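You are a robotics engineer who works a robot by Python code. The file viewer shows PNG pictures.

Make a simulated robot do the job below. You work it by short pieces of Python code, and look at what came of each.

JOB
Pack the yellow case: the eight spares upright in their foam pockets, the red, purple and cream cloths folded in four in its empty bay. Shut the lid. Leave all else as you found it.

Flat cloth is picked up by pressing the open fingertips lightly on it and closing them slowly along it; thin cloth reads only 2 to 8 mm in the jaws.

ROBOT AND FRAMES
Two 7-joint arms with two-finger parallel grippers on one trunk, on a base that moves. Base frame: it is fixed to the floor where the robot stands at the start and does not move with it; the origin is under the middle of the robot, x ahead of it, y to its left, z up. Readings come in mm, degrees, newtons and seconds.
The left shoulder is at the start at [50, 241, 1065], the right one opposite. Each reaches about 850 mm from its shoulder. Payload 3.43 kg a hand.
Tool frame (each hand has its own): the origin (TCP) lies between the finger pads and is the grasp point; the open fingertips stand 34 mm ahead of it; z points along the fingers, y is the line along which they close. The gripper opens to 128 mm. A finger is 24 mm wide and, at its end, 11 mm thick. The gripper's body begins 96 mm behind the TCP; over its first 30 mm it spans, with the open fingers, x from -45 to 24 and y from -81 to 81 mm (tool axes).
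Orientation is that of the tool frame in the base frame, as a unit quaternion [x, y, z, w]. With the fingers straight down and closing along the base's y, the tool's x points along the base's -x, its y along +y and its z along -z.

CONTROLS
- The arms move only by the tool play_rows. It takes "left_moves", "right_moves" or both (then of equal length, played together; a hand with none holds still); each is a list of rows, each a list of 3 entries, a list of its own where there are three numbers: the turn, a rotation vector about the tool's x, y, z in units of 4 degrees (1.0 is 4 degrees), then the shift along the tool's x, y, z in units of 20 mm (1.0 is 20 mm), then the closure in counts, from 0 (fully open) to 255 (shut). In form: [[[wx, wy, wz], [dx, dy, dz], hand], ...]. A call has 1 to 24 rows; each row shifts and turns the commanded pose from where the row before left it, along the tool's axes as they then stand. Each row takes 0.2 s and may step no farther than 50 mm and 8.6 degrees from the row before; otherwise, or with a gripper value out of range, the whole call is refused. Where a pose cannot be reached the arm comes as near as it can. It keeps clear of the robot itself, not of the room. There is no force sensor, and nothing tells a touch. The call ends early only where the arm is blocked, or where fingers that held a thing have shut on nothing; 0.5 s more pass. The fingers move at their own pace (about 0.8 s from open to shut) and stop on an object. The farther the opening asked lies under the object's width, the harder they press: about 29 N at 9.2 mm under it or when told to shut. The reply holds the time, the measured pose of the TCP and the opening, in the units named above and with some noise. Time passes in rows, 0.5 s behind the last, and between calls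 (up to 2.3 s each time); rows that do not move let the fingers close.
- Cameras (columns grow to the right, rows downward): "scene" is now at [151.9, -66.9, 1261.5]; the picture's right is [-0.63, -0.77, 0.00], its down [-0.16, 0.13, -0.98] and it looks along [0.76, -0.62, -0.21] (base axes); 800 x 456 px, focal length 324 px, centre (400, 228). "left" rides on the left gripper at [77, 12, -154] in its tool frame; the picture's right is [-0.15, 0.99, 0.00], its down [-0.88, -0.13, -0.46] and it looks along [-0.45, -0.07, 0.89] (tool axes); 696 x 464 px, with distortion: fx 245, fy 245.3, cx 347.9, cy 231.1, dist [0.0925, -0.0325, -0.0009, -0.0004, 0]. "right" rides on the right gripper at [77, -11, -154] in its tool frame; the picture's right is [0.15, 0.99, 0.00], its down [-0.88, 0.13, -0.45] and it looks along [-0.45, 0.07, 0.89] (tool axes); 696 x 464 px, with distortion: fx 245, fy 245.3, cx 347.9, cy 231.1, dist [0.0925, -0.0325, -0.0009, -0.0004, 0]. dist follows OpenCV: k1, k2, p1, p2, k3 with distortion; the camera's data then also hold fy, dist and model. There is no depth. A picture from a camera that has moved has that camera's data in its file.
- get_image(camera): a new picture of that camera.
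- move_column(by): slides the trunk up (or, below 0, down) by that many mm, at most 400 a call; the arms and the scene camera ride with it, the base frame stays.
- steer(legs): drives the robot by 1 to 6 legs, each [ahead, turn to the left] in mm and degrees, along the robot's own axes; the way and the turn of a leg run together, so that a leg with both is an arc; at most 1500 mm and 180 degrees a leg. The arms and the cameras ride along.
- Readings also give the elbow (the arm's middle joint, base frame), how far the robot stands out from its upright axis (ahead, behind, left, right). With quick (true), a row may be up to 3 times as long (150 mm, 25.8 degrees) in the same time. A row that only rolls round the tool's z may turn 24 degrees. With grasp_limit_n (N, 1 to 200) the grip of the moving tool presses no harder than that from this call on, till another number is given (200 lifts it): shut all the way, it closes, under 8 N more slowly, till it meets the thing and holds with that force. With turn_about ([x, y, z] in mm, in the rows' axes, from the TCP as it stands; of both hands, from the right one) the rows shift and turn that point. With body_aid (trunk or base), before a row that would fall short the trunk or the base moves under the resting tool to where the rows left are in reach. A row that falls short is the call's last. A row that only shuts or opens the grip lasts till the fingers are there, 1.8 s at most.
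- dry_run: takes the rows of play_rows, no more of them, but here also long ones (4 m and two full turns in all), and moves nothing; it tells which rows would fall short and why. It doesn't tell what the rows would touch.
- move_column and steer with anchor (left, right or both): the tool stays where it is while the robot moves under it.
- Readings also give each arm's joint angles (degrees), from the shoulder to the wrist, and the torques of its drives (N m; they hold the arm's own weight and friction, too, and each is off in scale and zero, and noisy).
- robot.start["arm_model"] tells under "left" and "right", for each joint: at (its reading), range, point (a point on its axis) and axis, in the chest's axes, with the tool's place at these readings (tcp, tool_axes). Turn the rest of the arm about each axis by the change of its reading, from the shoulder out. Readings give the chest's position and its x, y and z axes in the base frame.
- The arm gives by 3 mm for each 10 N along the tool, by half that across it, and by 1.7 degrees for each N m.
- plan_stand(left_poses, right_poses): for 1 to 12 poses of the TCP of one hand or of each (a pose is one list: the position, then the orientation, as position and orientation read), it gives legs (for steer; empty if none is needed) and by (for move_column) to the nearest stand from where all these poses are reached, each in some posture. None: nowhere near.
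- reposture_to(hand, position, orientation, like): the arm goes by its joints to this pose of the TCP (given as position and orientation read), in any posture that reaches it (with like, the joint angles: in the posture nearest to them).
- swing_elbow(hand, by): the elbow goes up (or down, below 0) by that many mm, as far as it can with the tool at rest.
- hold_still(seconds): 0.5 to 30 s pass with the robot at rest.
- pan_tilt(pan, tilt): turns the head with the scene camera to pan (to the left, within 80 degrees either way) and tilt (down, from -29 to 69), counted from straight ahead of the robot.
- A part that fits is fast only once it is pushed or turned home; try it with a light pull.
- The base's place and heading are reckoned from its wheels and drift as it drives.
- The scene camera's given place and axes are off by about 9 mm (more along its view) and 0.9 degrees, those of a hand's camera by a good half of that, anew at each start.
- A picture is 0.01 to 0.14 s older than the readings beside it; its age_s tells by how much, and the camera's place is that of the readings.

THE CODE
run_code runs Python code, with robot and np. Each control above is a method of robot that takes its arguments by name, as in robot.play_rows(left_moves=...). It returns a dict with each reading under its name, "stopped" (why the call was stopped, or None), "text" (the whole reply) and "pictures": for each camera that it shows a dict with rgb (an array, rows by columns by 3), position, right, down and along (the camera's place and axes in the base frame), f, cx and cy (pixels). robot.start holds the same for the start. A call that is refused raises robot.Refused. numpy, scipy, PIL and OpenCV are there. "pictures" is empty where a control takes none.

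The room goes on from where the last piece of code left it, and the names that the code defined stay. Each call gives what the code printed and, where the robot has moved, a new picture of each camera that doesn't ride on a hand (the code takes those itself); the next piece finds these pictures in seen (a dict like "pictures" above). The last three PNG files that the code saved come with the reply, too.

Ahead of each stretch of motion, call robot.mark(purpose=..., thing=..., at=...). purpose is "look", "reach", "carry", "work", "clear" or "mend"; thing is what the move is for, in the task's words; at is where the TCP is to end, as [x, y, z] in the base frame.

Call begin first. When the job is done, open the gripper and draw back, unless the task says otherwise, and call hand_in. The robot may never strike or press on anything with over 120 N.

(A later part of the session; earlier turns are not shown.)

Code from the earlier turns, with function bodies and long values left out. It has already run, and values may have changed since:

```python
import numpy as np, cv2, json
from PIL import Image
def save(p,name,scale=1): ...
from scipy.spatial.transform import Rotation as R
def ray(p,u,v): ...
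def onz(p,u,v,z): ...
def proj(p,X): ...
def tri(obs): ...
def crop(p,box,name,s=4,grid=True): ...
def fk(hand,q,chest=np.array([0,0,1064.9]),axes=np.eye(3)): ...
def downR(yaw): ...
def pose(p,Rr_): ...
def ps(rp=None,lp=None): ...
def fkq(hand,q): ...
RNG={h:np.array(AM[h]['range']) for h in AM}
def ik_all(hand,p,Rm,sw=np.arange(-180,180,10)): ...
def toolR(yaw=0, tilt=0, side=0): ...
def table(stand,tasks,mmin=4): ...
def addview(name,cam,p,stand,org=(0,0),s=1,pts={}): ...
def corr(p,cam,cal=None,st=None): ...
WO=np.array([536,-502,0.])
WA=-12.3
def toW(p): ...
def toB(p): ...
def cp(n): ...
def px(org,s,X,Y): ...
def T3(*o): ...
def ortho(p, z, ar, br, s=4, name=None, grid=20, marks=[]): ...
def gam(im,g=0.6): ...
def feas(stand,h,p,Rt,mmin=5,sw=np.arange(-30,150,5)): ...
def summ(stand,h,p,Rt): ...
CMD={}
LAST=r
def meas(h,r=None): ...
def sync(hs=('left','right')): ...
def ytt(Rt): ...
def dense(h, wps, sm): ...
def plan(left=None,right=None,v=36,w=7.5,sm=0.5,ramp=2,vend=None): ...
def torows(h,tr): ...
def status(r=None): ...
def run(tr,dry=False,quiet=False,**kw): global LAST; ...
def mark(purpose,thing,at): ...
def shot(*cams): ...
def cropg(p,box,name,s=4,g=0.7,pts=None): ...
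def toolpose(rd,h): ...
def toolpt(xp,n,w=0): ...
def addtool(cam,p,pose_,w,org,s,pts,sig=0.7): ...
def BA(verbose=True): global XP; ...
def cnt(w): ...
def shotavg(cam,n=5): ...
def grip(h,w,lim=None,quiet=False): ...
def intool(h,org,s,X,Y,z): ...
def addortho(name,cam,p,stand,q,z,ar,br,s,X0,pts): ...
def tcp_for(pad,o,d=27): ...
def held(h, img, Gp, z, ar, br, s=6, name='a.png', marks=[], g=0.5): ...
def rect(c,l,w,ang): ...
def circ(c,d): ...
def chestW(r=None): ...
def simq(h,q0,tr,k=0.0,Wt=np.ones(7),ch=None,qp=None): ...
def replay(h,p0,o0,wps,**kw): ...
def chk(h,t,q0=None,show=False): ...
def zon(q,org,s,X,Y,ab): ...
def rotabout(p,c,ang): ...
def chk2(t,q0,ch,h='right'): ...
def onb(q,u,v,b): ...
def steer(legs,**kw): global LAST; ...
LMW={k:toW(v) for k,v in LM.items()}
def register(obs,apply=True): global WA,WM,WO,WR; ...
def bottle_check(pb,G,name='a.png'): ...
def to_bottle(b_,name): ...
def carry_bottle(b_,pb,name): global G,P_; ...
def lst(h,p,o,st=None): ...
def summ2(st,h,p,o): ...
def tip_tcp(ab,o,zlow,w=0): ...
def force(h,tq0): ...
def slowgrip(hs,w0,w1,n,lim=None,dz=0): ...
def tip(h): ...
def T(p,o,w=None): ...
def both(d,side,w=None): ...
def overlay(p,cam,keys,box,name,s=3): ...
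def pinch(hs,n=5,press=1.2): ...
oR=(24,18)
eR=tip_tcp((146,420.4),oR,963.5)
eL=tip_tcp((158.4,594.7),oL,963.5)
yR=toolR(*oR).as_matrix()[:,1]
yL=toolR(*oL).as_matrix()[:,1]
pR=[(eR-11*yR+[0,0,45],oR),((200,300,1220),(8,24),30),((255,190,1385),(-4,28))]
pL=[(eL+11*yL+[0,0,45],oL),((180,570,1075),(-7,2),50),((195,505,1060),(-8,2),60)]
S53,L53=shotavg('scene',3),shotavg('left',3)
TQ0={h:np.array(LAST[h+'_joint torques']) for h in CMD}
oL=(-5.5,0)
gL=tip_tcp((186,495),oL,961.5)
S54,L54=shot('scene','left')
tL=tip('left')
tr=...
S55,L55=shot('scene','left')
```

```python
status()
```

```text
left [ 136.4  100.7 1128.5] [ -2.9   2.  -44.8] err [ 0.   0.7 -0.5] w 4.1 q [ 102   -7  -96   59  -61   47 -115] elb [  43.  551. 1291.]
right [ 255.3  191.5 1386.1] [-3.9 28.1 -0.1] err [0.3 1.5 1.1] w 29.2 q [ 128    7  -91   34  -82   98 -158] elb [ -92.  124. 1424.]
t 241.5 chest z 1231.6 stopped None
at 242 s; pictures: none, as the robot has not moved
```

```python
S,L,Rr=shotavg('scene',3),shotavg('left',3),shotavg('right',3)
cropg(S,(400,80,680,300),'s.png',4,0.7)
cropg(L,(180,60,520,330),'l.png',3,0.7)
cropg(Rr,(0,0,696,464),'r.png',2,0.7)
qs,ql=corr(S55,'scene'),corr(L55,'left')
print(T3((qs,*px((460,120),5,585,620)),(ql,*px((180,60),3,695,188))))
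print(T3((qs,*px((460,120),5,393,448)),(ql,*px((180,60),3,755,410))))
```

```text
(array([ 88.3,  67. , 994.5]), [0.9, 0.9])
(array([ 157.2,   94.8, 1010.3]), [0.2, 0.2])
at 242 s; pictures: s.png, l.png, r.png
```

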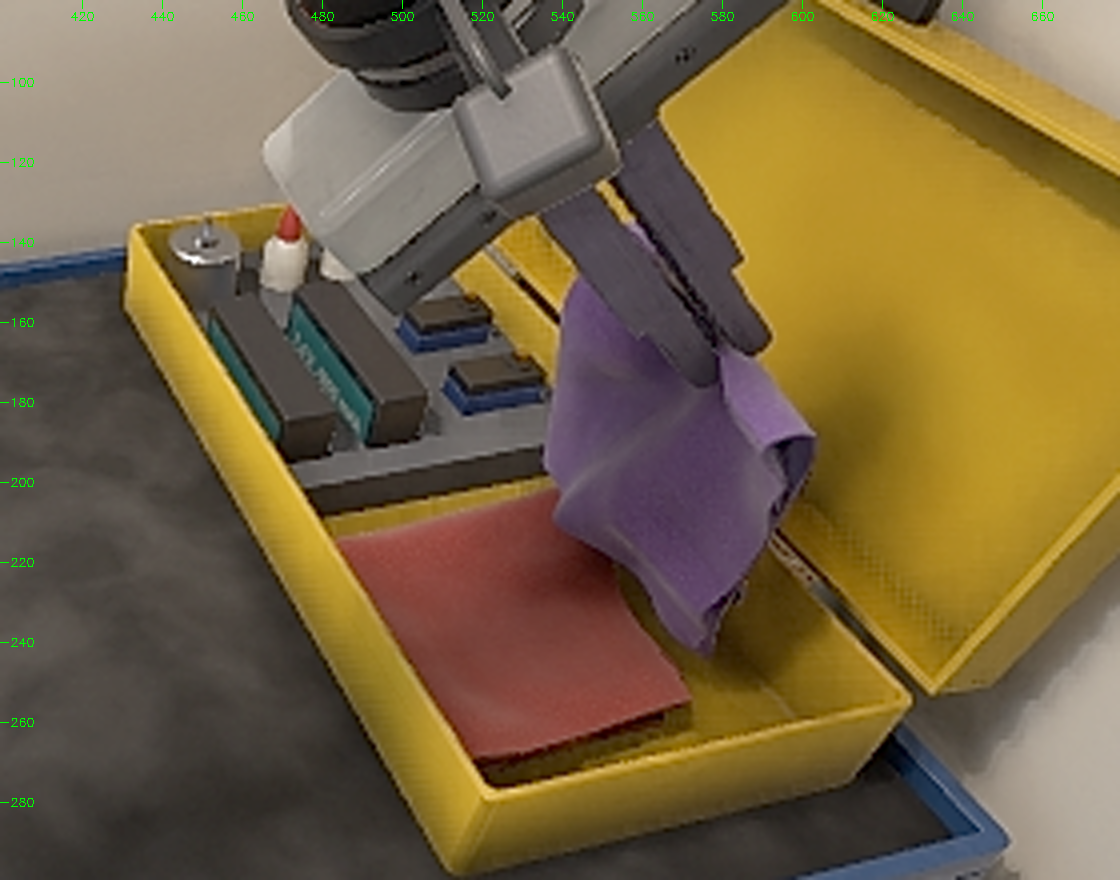

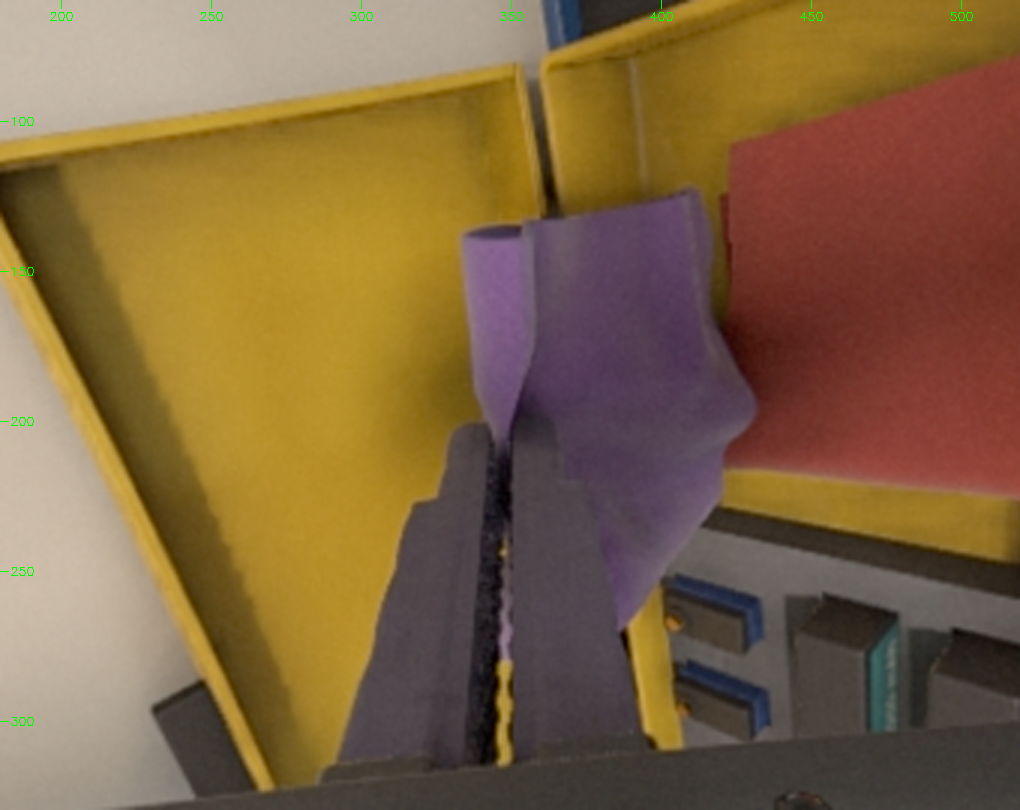

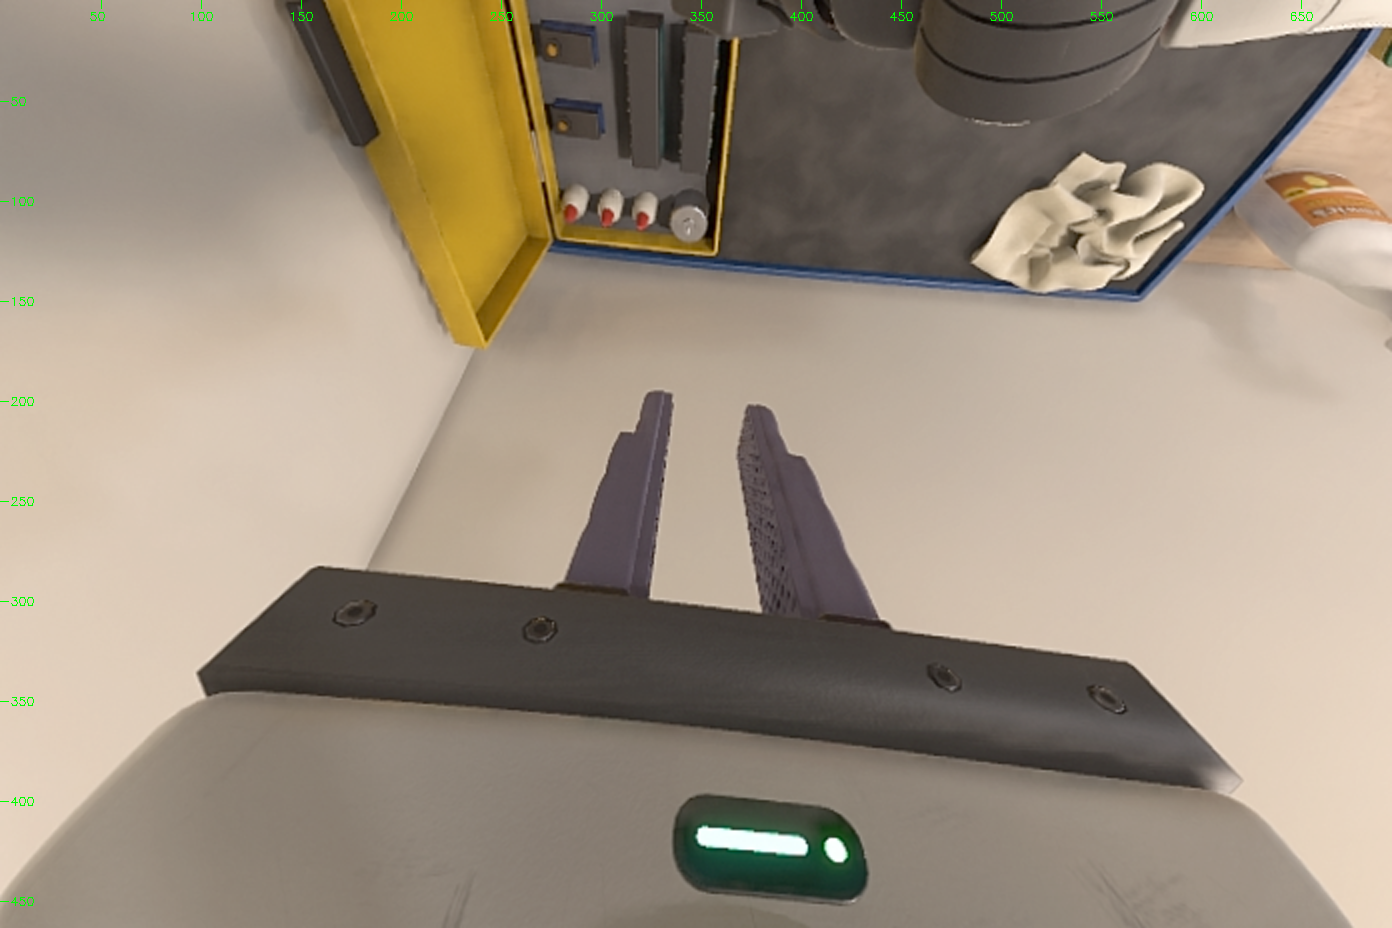

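```python
wp=[T((138,52,1086),(-5,3,-45)),T((138,54,1070),(-5,3,-45)),T((137,86,1055),(-4,3,-42)),T((135,124,1029),(-2,3,-32)),T((135,149,1005),(0,3,-22))]
tr=plan(left=wp,v=16,sm=0.4)
chk('left',tr['left'])
mark('carry','purple cloth',wp[-1][0])
run(tr)
S,L=shotavg('scene',3),shotavg('left',3)
cropg(S,(400,80,680,300),'s.png',4,0.7)
cropg(L,(150,30,550,330),'l.png',3,0.7)
```

```text
left 12 rows; end q [ 104.  -10. -108.   60.  -65.   58. -105.] margins [66. 11. 39. 49. 99. 57. 51.] elbow b min 526.0 z min 1267.0 end [  34.  534. 1299.] err 0.0
left [ 133.   163.2 1035.6] [  0.1   3.1 -21.7] err [-0.3  1.5 -0.9] w 4.1 q [ 104  -10 -107   60  -66   59 -105] elb [  35.  535. 1297.]
right [ 255.3  191.4 1386.1] [-3.9 28.1 -0.1] err [0.3 1.4 1.1] w 29.2 q [ 128    7  -91   34  -82   98 -158] elb [ -92.  124. 1424.]
t 244.8 chest z 1231.6 stopped None
at 245 s; pictures: scene, s.png, l.png
```

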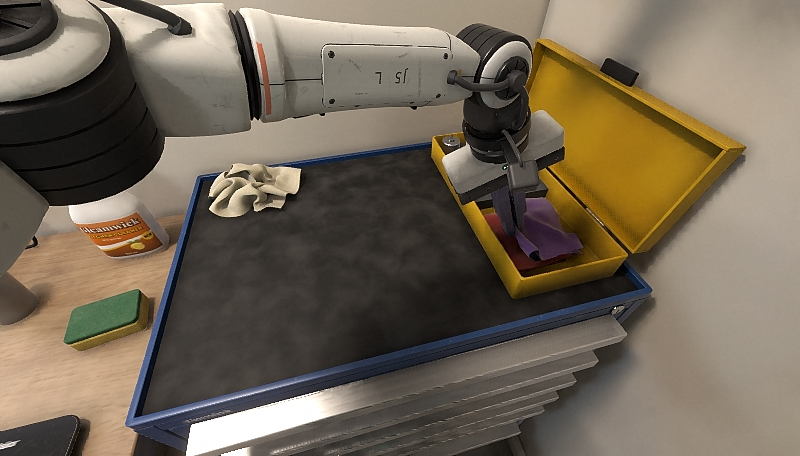

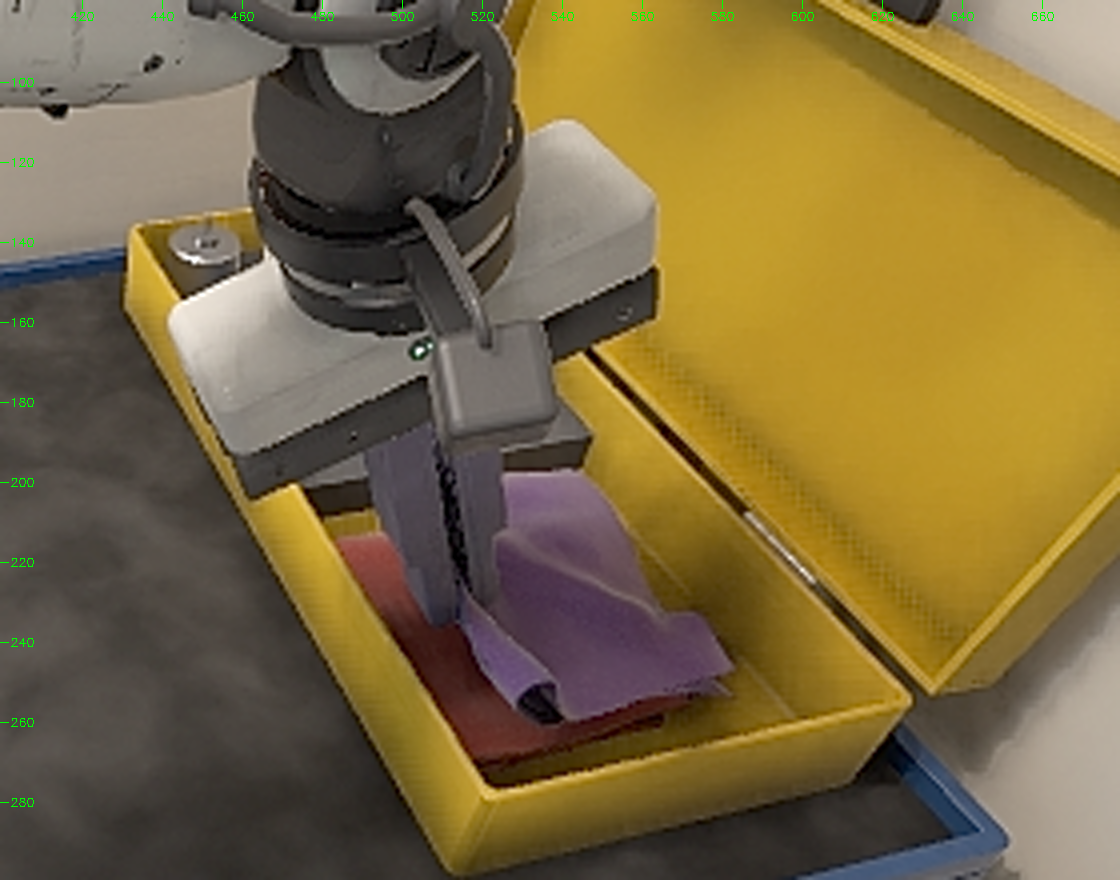

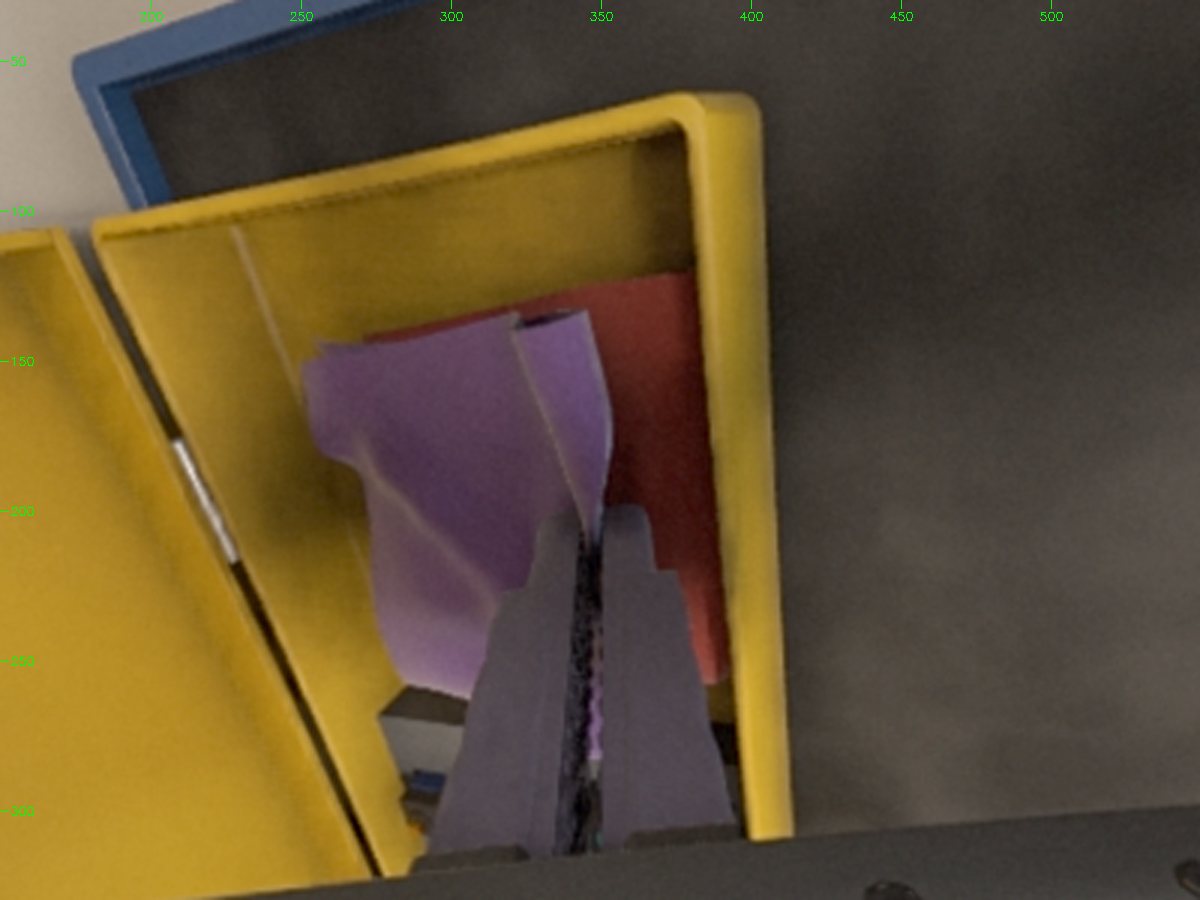

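```python
S,Rr=shotavg('scene',8),shotavg('right',8)
S56,R56=S,Rr
cropg(S,(195,150,315,230),'s.png',10,1.3)
cropg(Rr,(475,60,615,160),'r.png',9,1.3)
a=ortho(corr(S,'scene'),975,(270,470),(440,670),3.5);b=ortho(corr(Rr,'right'),975,(270,470),(440,670),3.5)
Image.fromarray(np.hstack([a,b])).save('o.png')
```

```text
at 245 s; pictures: s.png, r.png, o.png
```

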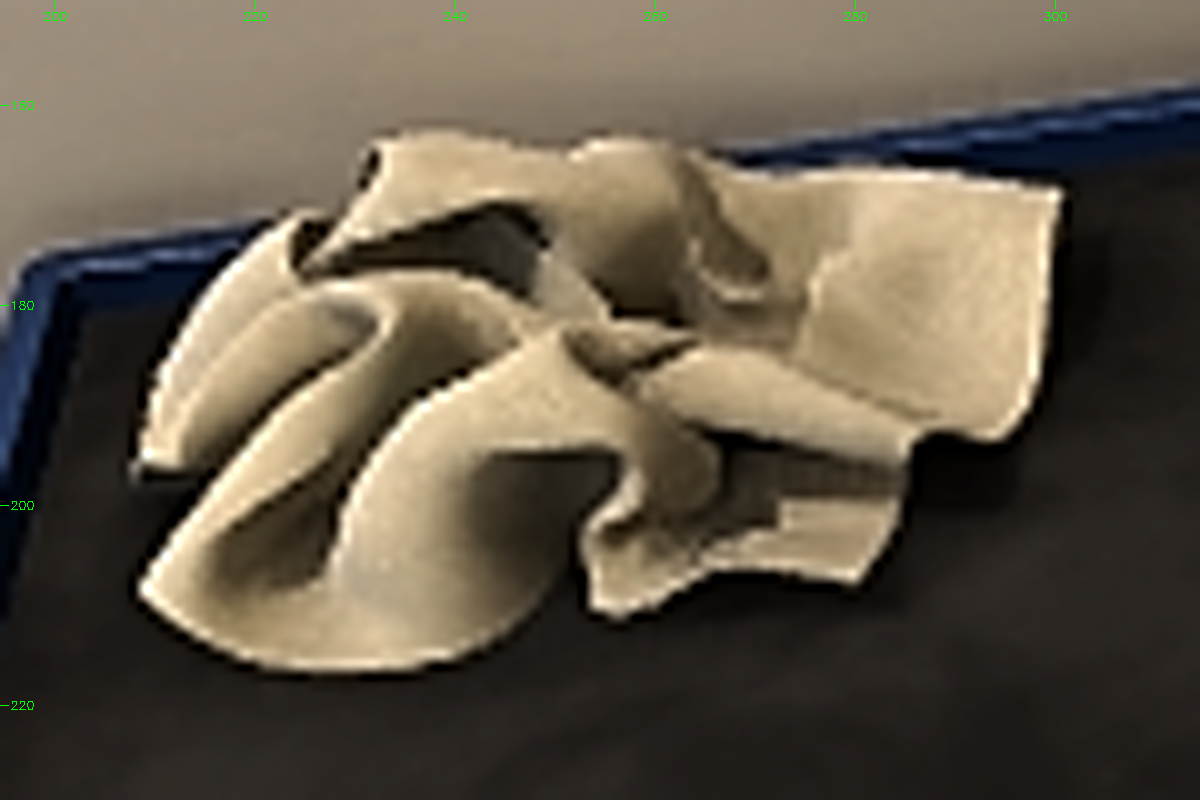

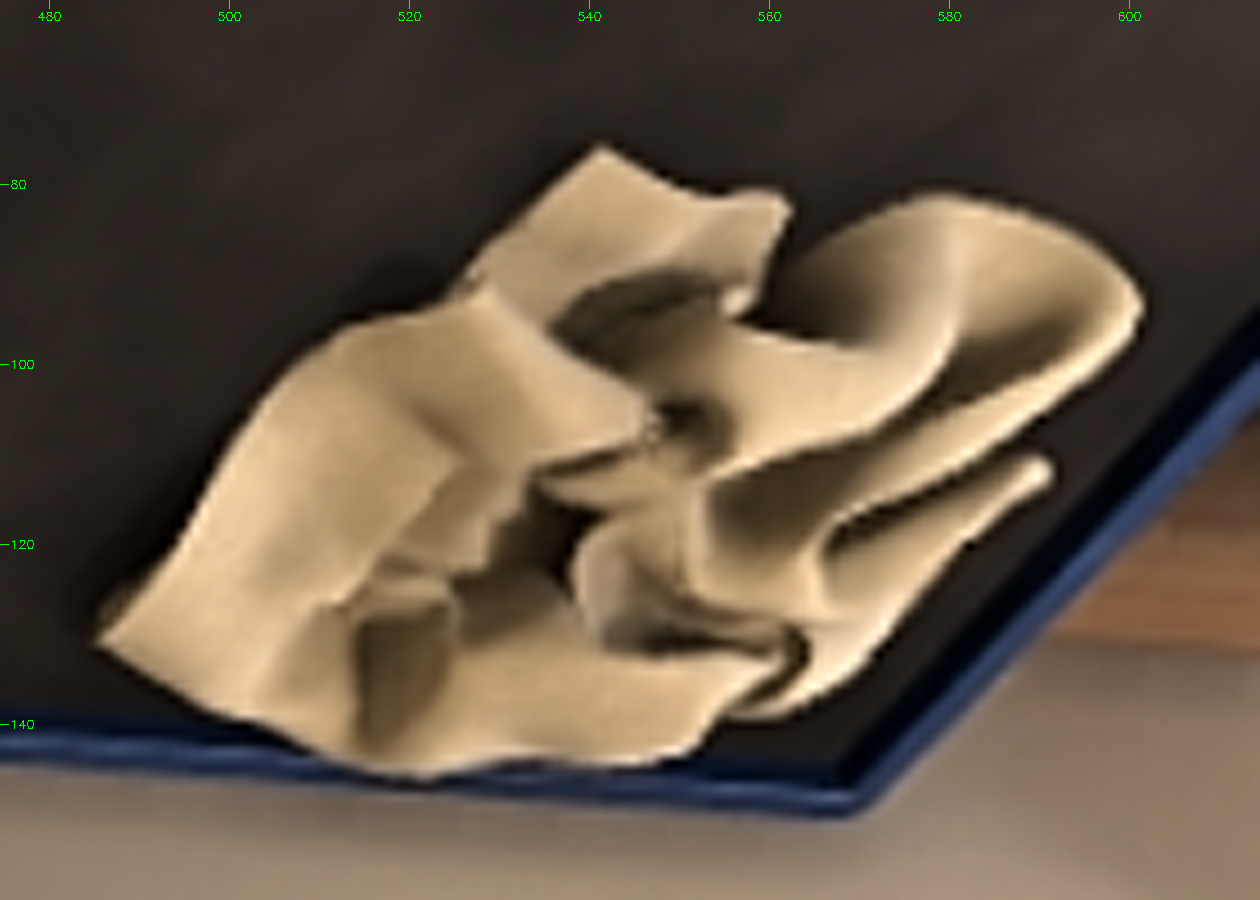

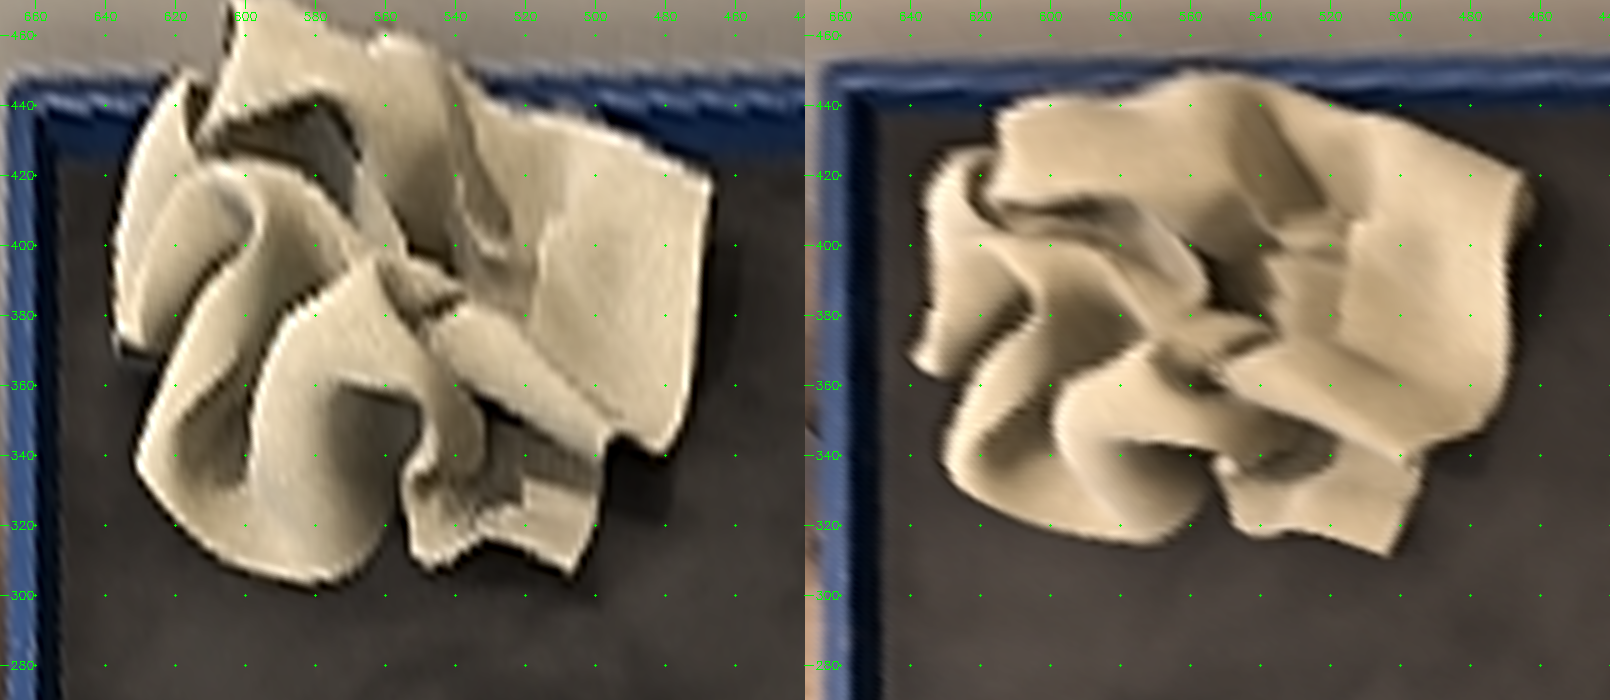

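```python
qs,qr=corr(S56,'scene'),corr(R56,'right')
so,ro=(195,150),(475,60)
for n,(s_,r_) in dict(cr=((1063,190),(98,641)),A=((858,583),(603,146)),e1=((1000,441),(335,335)),e2=((915,432),(485,290)),e3=((597,612),(790,205)),lobe=((135,475),(1052,468)),top=((560,328),(700,485)),tp2=((305,268),(780,660))).items():
    print(n,T3((qs,*px(so,10,*s_)),(qr,*px(ro,9,*r_))))
print(RNG)
```

```text
cr (array([422. , 466.9, 972.4]), [0.1, 0.1])
A (array([313.7, 508.3, 969.1]), [0.1, 0.1])
e1 (array([354.7, 483.1, 963.6]), [0.3, 0.3])
e2 (array([334.1, 494. , 985. ]), [0.0, 0.0])
e3 (array([324.1, 555.5, 963.2]), [0.6, 0.6])
lobe (array([362.3, 632.8, 980.9]), [0.4, 0.4])
top (array([362.3, 553. , 998.9]), [0.4, 0.4])
tp2 (array([403.1, 603.6, 992. ]), [0.8, 0.8])
{'left': array([[ -66.,  170.],
       [ -23.,  147.],
       [-147.,  147.],
       [   2.,  144.],
       [-164.,  164.],
       [-115.,  115.],
       [-172.,  172.]]), 'right': array([[ -66.,  170.],
       [ -23.,  147.],
       [-147.,  147.],
       [   2.,  144.],
       [-164.,  164.],
       [-115.,  115.],
       [-172.,  172.]])}
at 245 s; pictures: none, as the robot has not moved
```

```python
c,A=chestW();print(c, np.degrees(np.arctan2(A[1,0],A[0,0])), toW(LAST.get('base position',[0,0,0])) if 'base position' in LAST else [k for k in LAST if k not in('text','pictures')])
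t,Rm,pts,axs=fkq('right',LAST['right_joint angles']);print('wrist-tcp',np.linalg.norm(t-pts[5]),pts.round())
for hd in (-10,0,10,15,20):
    st=(c[0],c[1],hd)
    for o in [(20,20,0),(20,30,0),(30,30,0),(30,40,0),(35,48,0)]:
        p=tip_tcp((412,476),o,961)
        print(hd,'R cr',o,summ2(st,'right',p,o))
    for o in [(0,0,0),(-10,10,0),(-10,18,0),(-15,25,0)]:
        p=tip_tcp((325,517),o,961)
        print(hd,'   L A',o,summ2(st,'left',p,o))
```

```text
[-334.22961053  430.7148249  1231.6       ] -10.156706084928135 ['stopped', 'time', 'left_position', 'left_orientation', 'left_grip_width', 'left_joint angles', 'left_joint torques', 'left_elbow', 'right_position', 'right_orientation', 'right_grip_width', 'right_joint angles', 'right_joint torques', 'right_elbow', "left joints allow a turn about the tool's z of", 'trunk travel left (down, up)', 'robot x, y, heading', 'stands out', 'chest position', 'chest axes', 'head pan, tilt']
wrist-tcp 236.0001669861022 [[  50. -177.    0.]
 [  50. -241.    0.]
 [ 122. -253.   57.]
 [ 293. -260.  193.]
 [ 368. -235.  251.]
 [ 512. -143.  363.]
 [ 538. -141.  314.]]
-10 R cr (20, 20, 0) NONE
-10 R cr (20, 30, 0) NONE
-10 R cr (30, 30, 0) NONE
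-10 R cr (30, 40, 0) NONE
-10 R cr (35, 48, 0) NONE
-10    L A (0, 0, 0) sw 60..140 at115 q [  99.   14. -116.   41.  -66.   81. -147.] eb 664
-10    L A (-10, 10, 0) sw 60..135 at115 q [ 104.   24. -117.   64.  -75.   69. -144.] eb 717
-10    L A (-10, 18, 0) sw 60..135 at115 q [ 106.   29. -119.   77.  -84.   61. -133.] eb 746
-10    L A (-15, 25, 0) sw 60..130 at115 q [ 108.   34. -121.   86.  -93.   53. -130.] eb 772
0 R cr (20, 20, 0) NONE
0 R cr (20, 30, 0) NONE
0 R cr (30, 30, 0) NONE
0 R cr (30, 40, 0) sw 80..125 at115 q [  93.   -1. -115.   42.  -79.   37. -164.] eb 215
0 R cr (35, 48, 0) sw 80..130 at115 q [  93.    5. -116.   53.  -86.   25. -161.] eb 178
0    L A (0, 0, 0) NONE
0    L A (-10, 10, 0) sw 60..140 at115 q [  99.    5. -114.   43.  -71.   72. -154.] eb 679
0    L A (-10, 18, 0) sw 60..140 at115 q [ 102.   12. -115.   61.  -80.   62. -142.] eb 721
0    L A (-15, 25, 0) sw 60..140 at115 q [ 103.   18. -116.   73.  -88.   54. -138.] eb 752
10 R cr (20, 20, 0) NONE
10 R cr (20, 30, 0) sw 65..140 at115 q [  97.    7. -115.   47.  -84.   51. -148.] eb 234
10 R cr (30, 30, 0) sw 70..125 at115 q [  97.    9. -115.   46.  -76.   49. -163.] eb 223
10 R cr (30, 40, 0) sw 65..140 at115 q [  98.   17. -117.   63.  -94.   36. -145.] eb 179
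10 R cr (35, 48, 0) sw 70..135 at115 q [  97.   23. -118.   70. -106.   25. -138.] eb 149
10    L A (0, 0, 0) NONE
10    L A (-10, 10, 0) NONE
10    L A (-10, 18, 0) sw 60..145 at115 q [  97.   -7. -113.   39.  -74.   64. -155.] eb 676
10    L A (-15, 25, 0) sw 60..145 at115 q [  99.    2. -114.   56.  -81.   54. -150.] eb 721
15 R cr (20, 20, 0) sw 60..140 at115 q [  96.    7. -115.   33.  -73.   63. -160.] eb 274
15 R cr (20, 30, 0) sw 65..140 at115 q [  99.   17. -116.   57.  -88.   51. -141.] eb 217
15 R cr (30, 30, 0) sw 60..135 at115 q [  99.   19. -117.   57.  -81.   47. -156.] eb 205
15 R cr (30, 40, 0) sw 70..135 at115 q [ 100.   26. -119.   71. -100.   36. -138.] eb 168
15 R cr (35, 48, 0) sw 75..135 at115 q [  99.   31. -120.   77. -114.   26. -130.] eb 140
15    L A (0, 0, 0) NONE
15    L A (-10, 10, 0) NONE
15    L A (-10, 18, 0) NONE
15    L A (-15, 25, 0) sw 60..145 at115 q [  97.   -8. -113.   45.  -77.   55. -157.] eb 698
20 R cr (20, 20, 0) sw 60..135 at115 q [  99.   18. -116.   47.  -77.   61. -152.] eb 249
20 R cr (20, 30, 0) sw 65..135 at115 q [ 102.   26. -118.   66.  -92.   50. -135.] eb 205
20 R cr (30, 30, 0) sw 60..135 at115 q [ 102.   28. -119.   66.  -85.   47. -151.] eb 192
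20 R cr (30, 40, 0) sw 70..130 at115 q [ 102.   34. -121.   78. -105.   37. -133.] eb 159
20 R cr (35, 48, 0) sw 80..130 at115 q [ 101.   39. -122.   84. -120.   27. -124.] eb 133
20    L A (0, 0, 0) NONE
20    L A (-10, 10, 0) NONE
20    L A (-10, 18, 0) NONE
20    L A (-15, 25, 0) NONE
at 245 s; pictures: none, as the robot has not moved
```

```python
print(LAST['robot x, y, heading'],toW(list(LAST['robot x, y, heading'][:2])+[0]),LAST['stands out'])
c,A=chestW();DH=26;Z=R.from_euler('z',DH,degrees=True);ch2=(c,Z.as_matrix()@A)
rot=lambda p,s=1:(Z if s>0 else Z.inv()).apply(np.array(p,float)-c)+c
def chk2(h,t,q0,ch):
    s=simq(h,q0,t,ch=ch);mg=np.minimum(s[:,:7]-RNG[h][:,0],RNG[h][:,1]-s[:,:7]).min(0)
    print(h,len(t),'rows; end q',s[-1,:7].round(),'margins',mg.round(),'elbow b min',s[:,8].min().round(),'z min',s[:,9].min().round(),'end',s[-1,7:10].round(),'err',s[:,10].max().round(1));return s[-1,:7]
hov=(270,590,1075);ho=(-14,25,0)
p1=rot(hov,-1);print(p1)
wl=[T((135,153,1004),(0,3,-22),20),T((135,164,1036),(0,3,-22)),T((160,215,1075),(-12,10,-14)),T(p1,(ho[0]-DH,ho[1],0),30)]
tl=plan(left=wl,v=[8,14,28,32]);ql=chk('left',tl['left'])
# after the turn
pr=rot(CMD['right'][0]);orr=ytt(Z*CMD['right'][1]);print(pr,orr)
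oR=(20,22,0);pc=tip_tcp((408,484),oR,961)
t=replay('right',pr,orr,[(pc+[-25,-10,70],oR),(pc,oR)]);qr_=chk2('right',t,LAST['right_joint angles'],ch2)
t=replay('right',pc,oR,[T((385,400,1040),(15,20,0))]);qr_=chk2('right',t,qr_,ch2)
oL=(-14,26,0);pa=tip_tcp((331,523),oL,961)
t=replay('left',T(hov,ho)[0],ho,[(pa+[-15,5,40],oL),(pa,oL)]);ql=chk2('left',t,ql,ch2)
for a0,bR in ((80,400),(130,400),(150,420),(180,420)):
    print(a0,bR)
    t=replay('right',T((385,400,1040),(15,20,0))[0],(15,20,0),[T((a0,bR,1190),(6,6,8)),T((a0+180,bR,1050),(6,6,8)),T((a0+20,bR,965),(6,6,8))]);chk2('right',t,qr_,ch2)
    t=replay('left',pa,oL,[T((a0,bR+175,1190),(-8,10,-15)),T((a0+180,bR+175,1050),(-8,18,-15)),T((a0+20,bR+175,965),(-8,10,-15))]);chk2('left',t,ql,ch2)
```

```text
[301.9, -7.1, -22.7] [-334.71435307  432.45120754    0.        ] [650.0, 280.0, 300.0, 320.0]
[ 278.67439089  309.00256465 1075.        ]
left 12 rows; end q [ 111.   11. -108.   70.  -77.   63. -151.] margins [58. 13. 39. 59. 87. 46. 21.] elbow b min 537.0 z min 1298.0 end [  49.  647. 1338.] err 0.0
[ 300.88888916  472.66303351 1385.        ] [22. 28.  0.]
right 14 rows; end q [  92.   12. -101.   42.  -91.   65. -152.] margins [43. 32. 46. 35. 73. 18. 15.] elbow b min 206.0 z min 1240.0 end [  88.  252. 1240.] err 0.0
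right 6 rows; end q [ 102.   28. -101.   61.  -90.   74. -145.] margins [68. 37. 46. 42. 73. 41. 21.] elbow b min 165.0 z min 1245.0 end [  82.  165. 1286.] err 0.0
left 7 rows; end q [  96.   -9. -111.   43.  -80.   55. -157.] margins [60. 14. 36. 41. 84. 53. 15.] elbow b min 697.0 z min 1255.0 end [ -43.  697. 1255.] err 0.0
80 400
right 23 rows; end q [ 102.   48. -104.  122.  -91.   73.  -97.] margins [46. 52. 43. 22. 73. 20. 29.] elbow b min 63.0 z min 1273.0 end [  49.   63. 1273.] err 0.0
left 23 rows; end q [ 105.   28. -111.  101.  -75.   57. -137.] margins [47. 16. 36. 43. 84. 35. 14.] elbow b min 708.0 z min 1264.0 end [-121.  873. 1299.] err 0.0
130 400
right 22 rows; end q [ 101.   46. -103.  111.  -89.   73. -106.] margins [49. 52. 44. 33. 75. 19. 29.] elbow b min 71.0 z min 1270.0 end [  53.   71. 1270.] err 0.0
left 22 rows; end q [ 102.   22. -109.   88.  -72.   60. -145.] margins [51. 16. 37. 38. 84. 32.  2.] elbow b min 707.0 z min 1263.0 end [-100.  850. 1287.] err 0.0
150 420
right 21 rows; end q [ 100.   42. -103.  105.  -88.   73. -108.] margins [51. 50. 44. 39. 75. 20. 29.] elbow b min 93.0 z min 1270.0 end [  64.   93. 1270.] err 0.0
left 22 rows; end q [ 101.   22. -108.   82.  -70.   62. -151.] margins [52. 16. 37. 21. 84. 31. -8.] elbow b min 706.0 z min 1263.0 end [ -99.  850. 1280.] err 0.0
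180 420
right 21 rows; end q [  99.   40. -102.   98.  -86.   73. -113.] margins [51. 45. 45. 46. 75. 19. 27.] elbow b min 102.0 z min 1267.0 end [  68.  102. 1267.] err 0.0
left 21 rows; end q [  61.  -26. -166.  -57.   -9.  110. -194.] margins [  51.   -3.  -19. -121.   85.    5.  -22.] elbow b min 605.0 z min 1079.0 end [ -91.  605. 1079.] err 1238.2
at 245 s; pictures: none, as the robot has not moved
```

```python
mark('clear','purple cloth',wl[-1][0])
t0=plan(left=[T((135,153,1004),(0,3,-22),20)],v=4,ramp=0)
run(t0,quiet=True)
tl=plan(left=wl[1:],v=[14,28,32]);run(tl)
S=shotavg('scene',3);Rr=shotavg('right',3)
cropg(S,(400,80,680,300),'s.png',4,0.7)
cropg(Rr,(0,0,696,464),'r.png',2,0.7)
```

```text
left [ 267.6  319.9 1105.6] [-40.   24.9  -0.1] err [-0.1  1.7 -0.2] w 30.3 q [ 112   11 -109   70  -76   62 -152] elb [  48.  648. 1340.]
right [ 255.4  191.2 1386.1] [-3.9 28.1 -0.1] err [0.4 1.2 1.1] w 29.2 q [ 128    7  -91   34  -82   98 -158] elb [ -92.  124. 1424.]
t 248.9 chest z 1231.5 stopped None
at 249 s; pictures: scene, s.png, r.png
```

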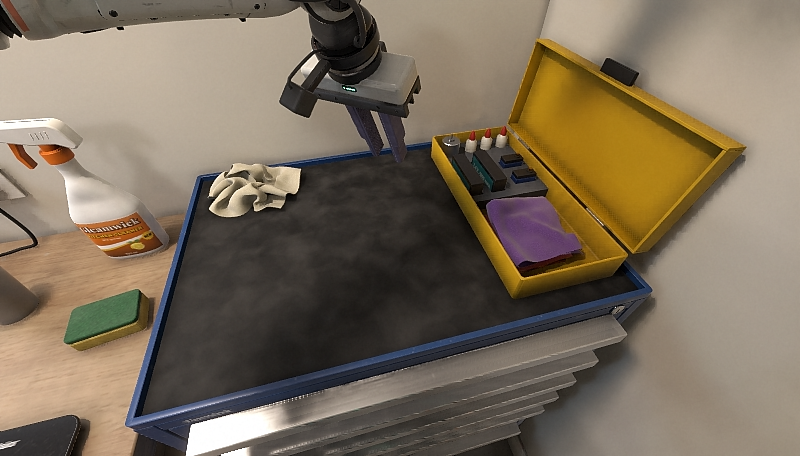

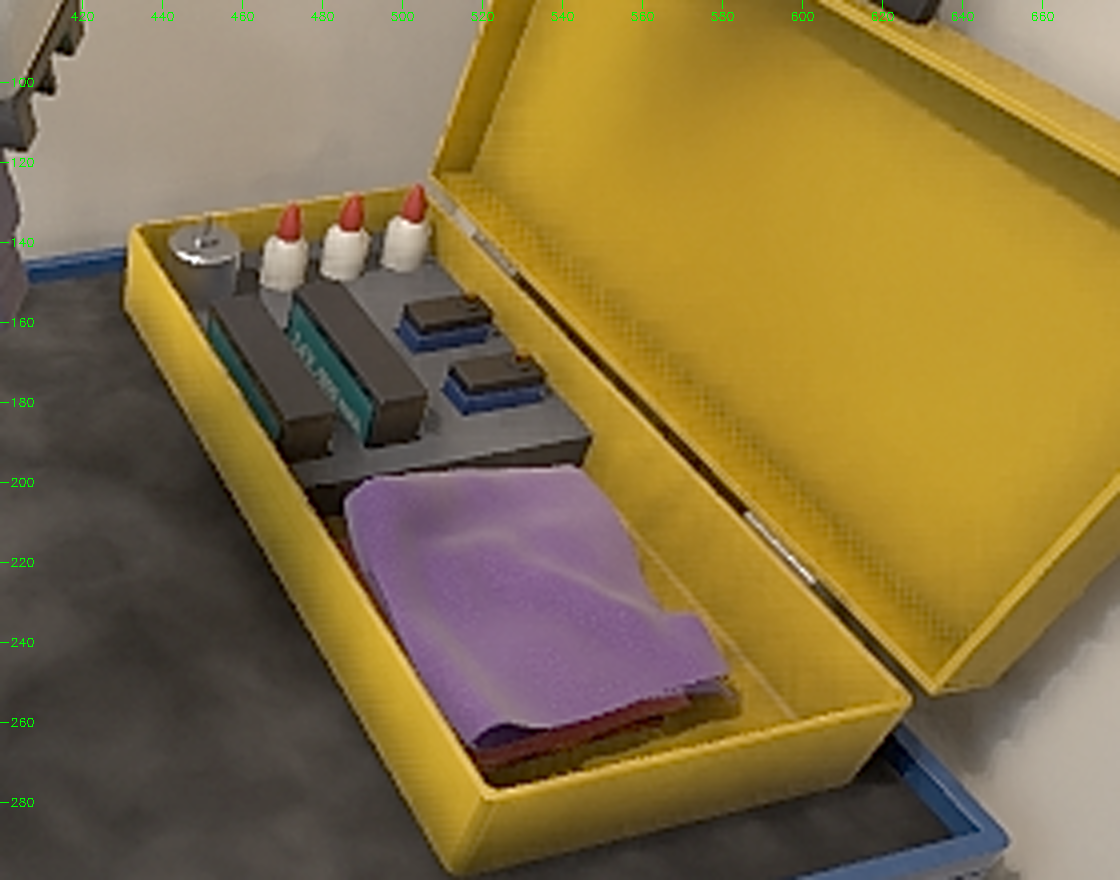

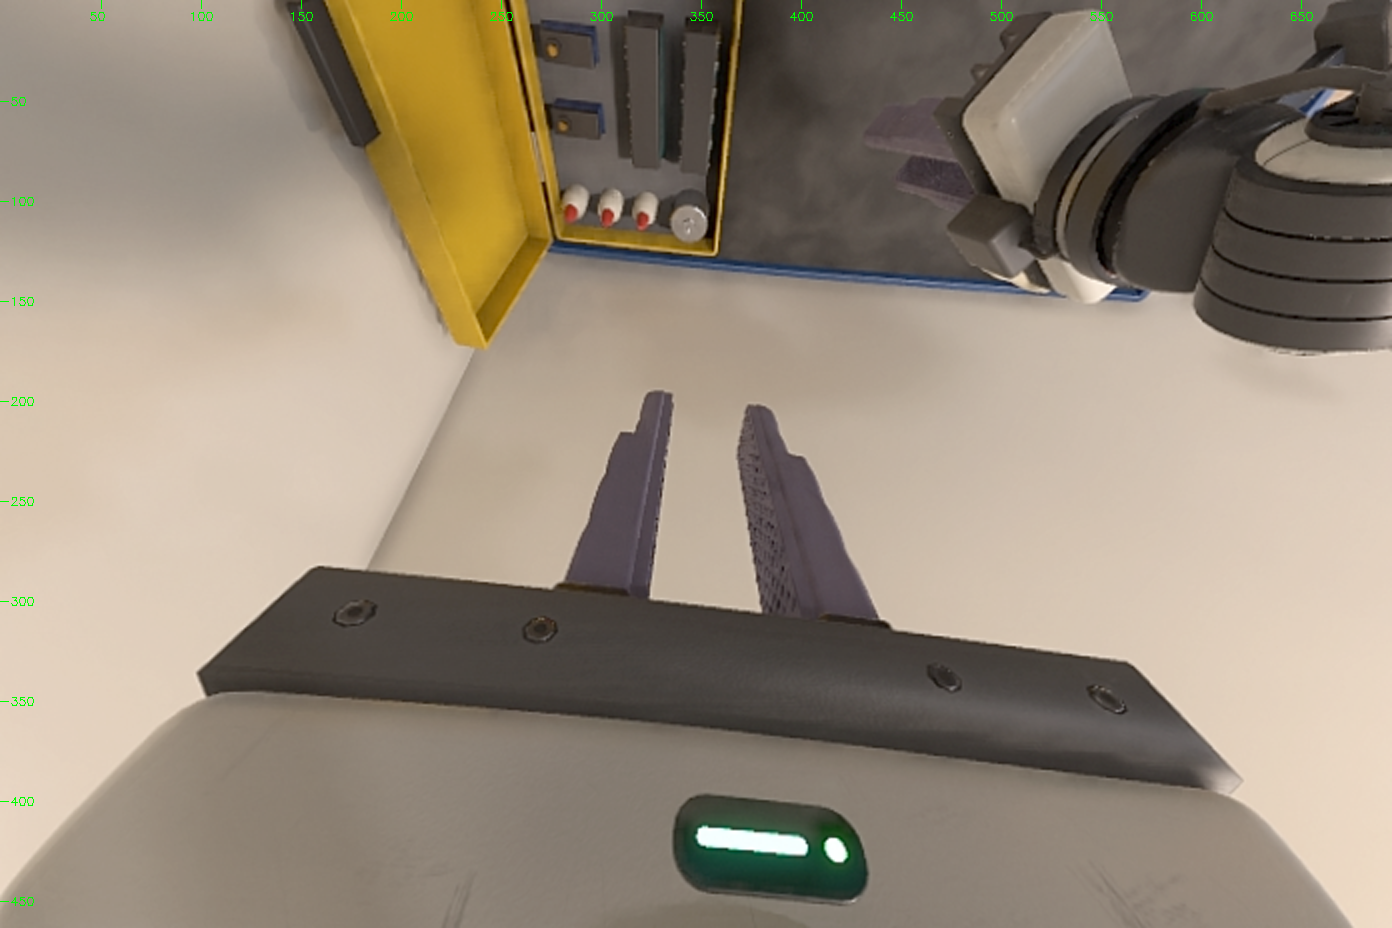

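```python
S57,L57,R57=shotavg('scene',4),shotavg('left',4),shotavg('right',4)
W57=(WO.copy(),WA)
mark('reach','cream cloth',(301,473,1385))
steer([[0,26]])
S,L,Rr=shotavg('scene',4),shotavg('left',4),shotavg('right',4)
print(LMW)
def showlm(p,cam,name,s=2,g=0.8):
    q=corr(p,cam);im=cv2.resize(gam(np.asarray(p['rgb']),g),None,fx=s,fy=s,interpolation=cv2.INTER_CUBIC)
    for k,v in LMW.items():
        if (toB(v)-q['position'])@q['along']<50: continue
        uv=(proj(q,[toB(v)])[0]+0.5)*s
        if 0<uv[0]<im.shape[1] and 0<uv[1]<im.shape[0]:
            cv2.circle(im,tuple(uv.round().astype(int).tolist()),1,(0,255,0),-1);cv2.putText(im,k,(int(uv[0])+6,int(uv[1])-6),0,0.45,(0,255,0),1);print(cam,k,uv.round(1))
    Image.fromarray(im).save(name)
showlm(S,'scene','s.png');showlm(L,'left','l.png');showlm(Rr,'right','r.png')
```

```text
left [ 254.4  597.3 1105.5] [-13.5  24.9  -0.1] err [-0.9  1.2 -0.3] w 30.3 q [ 112   11 -109   70  -76   62 -151] elb [ -87.  794. 1340.]
right [ 300.3  476.7 1386.5] [22.4 28.1 -0.1] err [-0.3  1.1  1.5] w 29.2 q [ 128    7  -91   34  -82   98 -158] elb [  19.  263. 1424.]
t 251.0 chest z 1231.5 stopped None
chest [-334.3  431.1 1231.5] 16.06
{'b1': array([  54.55587145,  521.9161236 , 1024.51618184]), 'b2': array([ 112.8125237 ,  449.25100834, 1024.16001581]), 'b3': array([ 337.63300867,  444.64263916, 1024.19170387]), 'cFL': array([ 415.73132866,  187.13192465, 1008.12663539]), 'cFR': array([ 415.2139503 ,   23.58565958, 1007.99720288]), 'cNL': array([  44.19891673,  185.86979613, 1007.93280684]), 'cNR': array([  43.55021999,   23.07952327, 1008.47682919]), 'cabFL': array([455.20507814, 670.62394275, 969.91565987]), 'cabNL': array([  5.58933789, 662.88745826, 968.82662613]), 'cabNR': array([  2.17596127,  -6.79264448, 969.14140915]), 'cr':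 array([416.52625819, 464.74364742, 976.20515616]), 'mc': array([  70.40502188,  272.6716118 , 1008.88858823]), 'mt': array([  71.79615763,  272.64606345, 1022.68762292]), 'pFL': array([ 283.19024085,  649.76196089, 1007.04427059]), 'pFR': array([297.67959523, 481.80277939, 968.9697566 ]), 'pNL': array([193.44307034, 654.81429283, 962.30158907]), 'pNR': array([158.54445326, 496.30111124, 960.65732206]), 'rFL': array([318.71864612, 451.85332251, 964.75329769]), 'rFR': array([344.48273093, 235.54719489, 964.61372591]), 'rNL': array([100.23774611, 428.09199688, 963.54626674]), 'rNR': array([126.30277621, 211.02963272, 964.24186949]), 's1': array([ 146.61928594,  594.5740068 , 1003.26208243]), 's2': array([ 390.06863384,  423.85779287, 1003.05047715]), 't1FL': array([  64.65055189,  424.60066412, 1006.6799193 ]), 't1FR': array([  49.69081863,  330.42767333, 1005.98069913]), 't1NL': array([  41.92658056,  427.77091467, 1005.71667321]), 't1NR': array([  26.81288584,  334.36248436, 1005.57648306]), 'pb1': array([383.58880397, 113.71244845, 985.56136919]), 'pb2': array([384.45736659,  78.50340933, 985.40324256]), 'pb3': array([384.47448623,  43.27570768, 985.53361465]), 's1fl': array([125.54639937, 572.35480135, 961.51014094]), 't1fl': array([ 42.05449676, 428.09957541, 961.27116659]), 'fo': array([225.98060755,  25.33901516, 985.12080274]), 'l2f': array([340.61500209, 104.08921845, 985.07518391]), 'l2n': array([242.17338094, 103.31549619, 985.01439417]), 'v1a': array([325.67469659,  77.12124352, 985.01548773]), 'v1b': array([325.69755025,  34.94719541, 985.14641738]), 'v1c': array([303.59047834,  77.19742345, 985.11816307]), 'v1d': array([303.39051623,  35.05774746, 985.26049045]), 'v2a': array([275.25081554,  76.97175991, 984.91741713]), 'v2b': array([275.35363682,  34.87149006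, 985.12054098]), 'v2c': array([253.5090739 ,  77.19767551, 985.15183017]), 'v2d': array([253.44993576,  34.75091656, 985.13933189])}
scene b1 [815.3 579.1]
scene b2 [939.9 525.4]
scene b3 [961.2 331.2]
scene cFL [1240.7  330. ]
scene cFR [1437.1  351.9]
scene cNL [1412.   718.8]
scene cabFL [754.6 287.8]
scene cabNL [591.  650.4]
scene cr [936.7 323.7]
scene mc [1231.1  644.8]
scene mt [1241.8  631.2]
scene pFL [725.6 354.8]
scene pFR [908.3 401. ]
scene pNL [694.7 458.2]
scene pNR [871.7 520.3]
scene rFL [941.7 394.2]
scene rFR [1180.5  407.5]
scene rNL [956.1 596.4]
scene rNR [1277.4  620. ]
scene s1 [744.2 476.3]
scene s2 [981.4 320.8]
scene t1FL [970.6 608.7]
scene t1FR [1131.8  660.3]
scene t1NL [963.7 641.1]
scene t1NR [1129.8  696.3]
scene pb1 [1324.4  380.4]
scene pb2 [1366.8  384.9]
scene pb3 [1410.4  389.9]
scene s1fl [768.3 536.6]
scene t1fl [951.3 674. ]
scene fo [1530.6  532.3]
scene l2f [1353.1  413.4]
scene l2n [1401.6  498.9]
scene v1a [1394.9  429.5]
scene v1b [1451.4  436.5]
scene v1c [1405.9  447.6]
scene v1d [1464.2  455.2]
scene v2a [1421.2  472.8]
scene v2b [1481.7  480.6]
scene v2c [1433.5  493. ]
scene v2d [1496.4  501.8]
left b1 [288.   26.6]
left b2 [ 46.  109.9]
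left b3 [520.  499.2]
left cFL [331.6 599. ]
left cFR [198.2 633.3]
left cNL [523.6 427.9]
left cNR [955.5 478.8]
left cabFL [873.  447.6]
left cr [612.7 493.3]
left mt [  3.9 307.2]
left pFL [812.9 308.3]
left pFR [544.5 381.2]
left pNL [762.8  43.1]
left pNR [370.3 122.2]
left rFL [526.5 411. ]
left rFR [318.9 505.3]
left rNL [88.3 36.9]
left s2 [545.7 517.5]
left t1FR [134.5 249.3]
left t1NL [262.6 183.5]
left t1NR [875.7 534.6]
left pb1 [245.1 579.1]
left pb2 [217.7 587.3]
left pb3 [190.3 595.2]
left l2f [182.5 561.3]
left l2n [ 24.4 502. ]
left v1a [139.2 560.7]
left v1b [105.9 571.4]
left v1c [106.2 549.2]
left v1d [ 72.8 560.4]
left v2a [ 60.7 532.5]
left v2b [ 28.7 544.8]
left v2c [ 23.7 518.7]
right b3 [677.4  90.3]
right cabFL [801.6 294. ]
right cr [662.7 168.8]
right pFL [915.7 163.7]
right pFR [747.7  38.1]
right pNL [1008.5   29.7]
right rFL [702.9  40.6]
right rNR [748.  712.6]
right s2 [630.6 128.3]
right t1NL [792.8  91.5]
right l2n [471.   43.3]
right v1d [399.6  56.3]
right v2b [677.4 433.7]
right v2c [535.2 189.8]
at 251 s; pictures: scene, s.png, l.png, r.png
```

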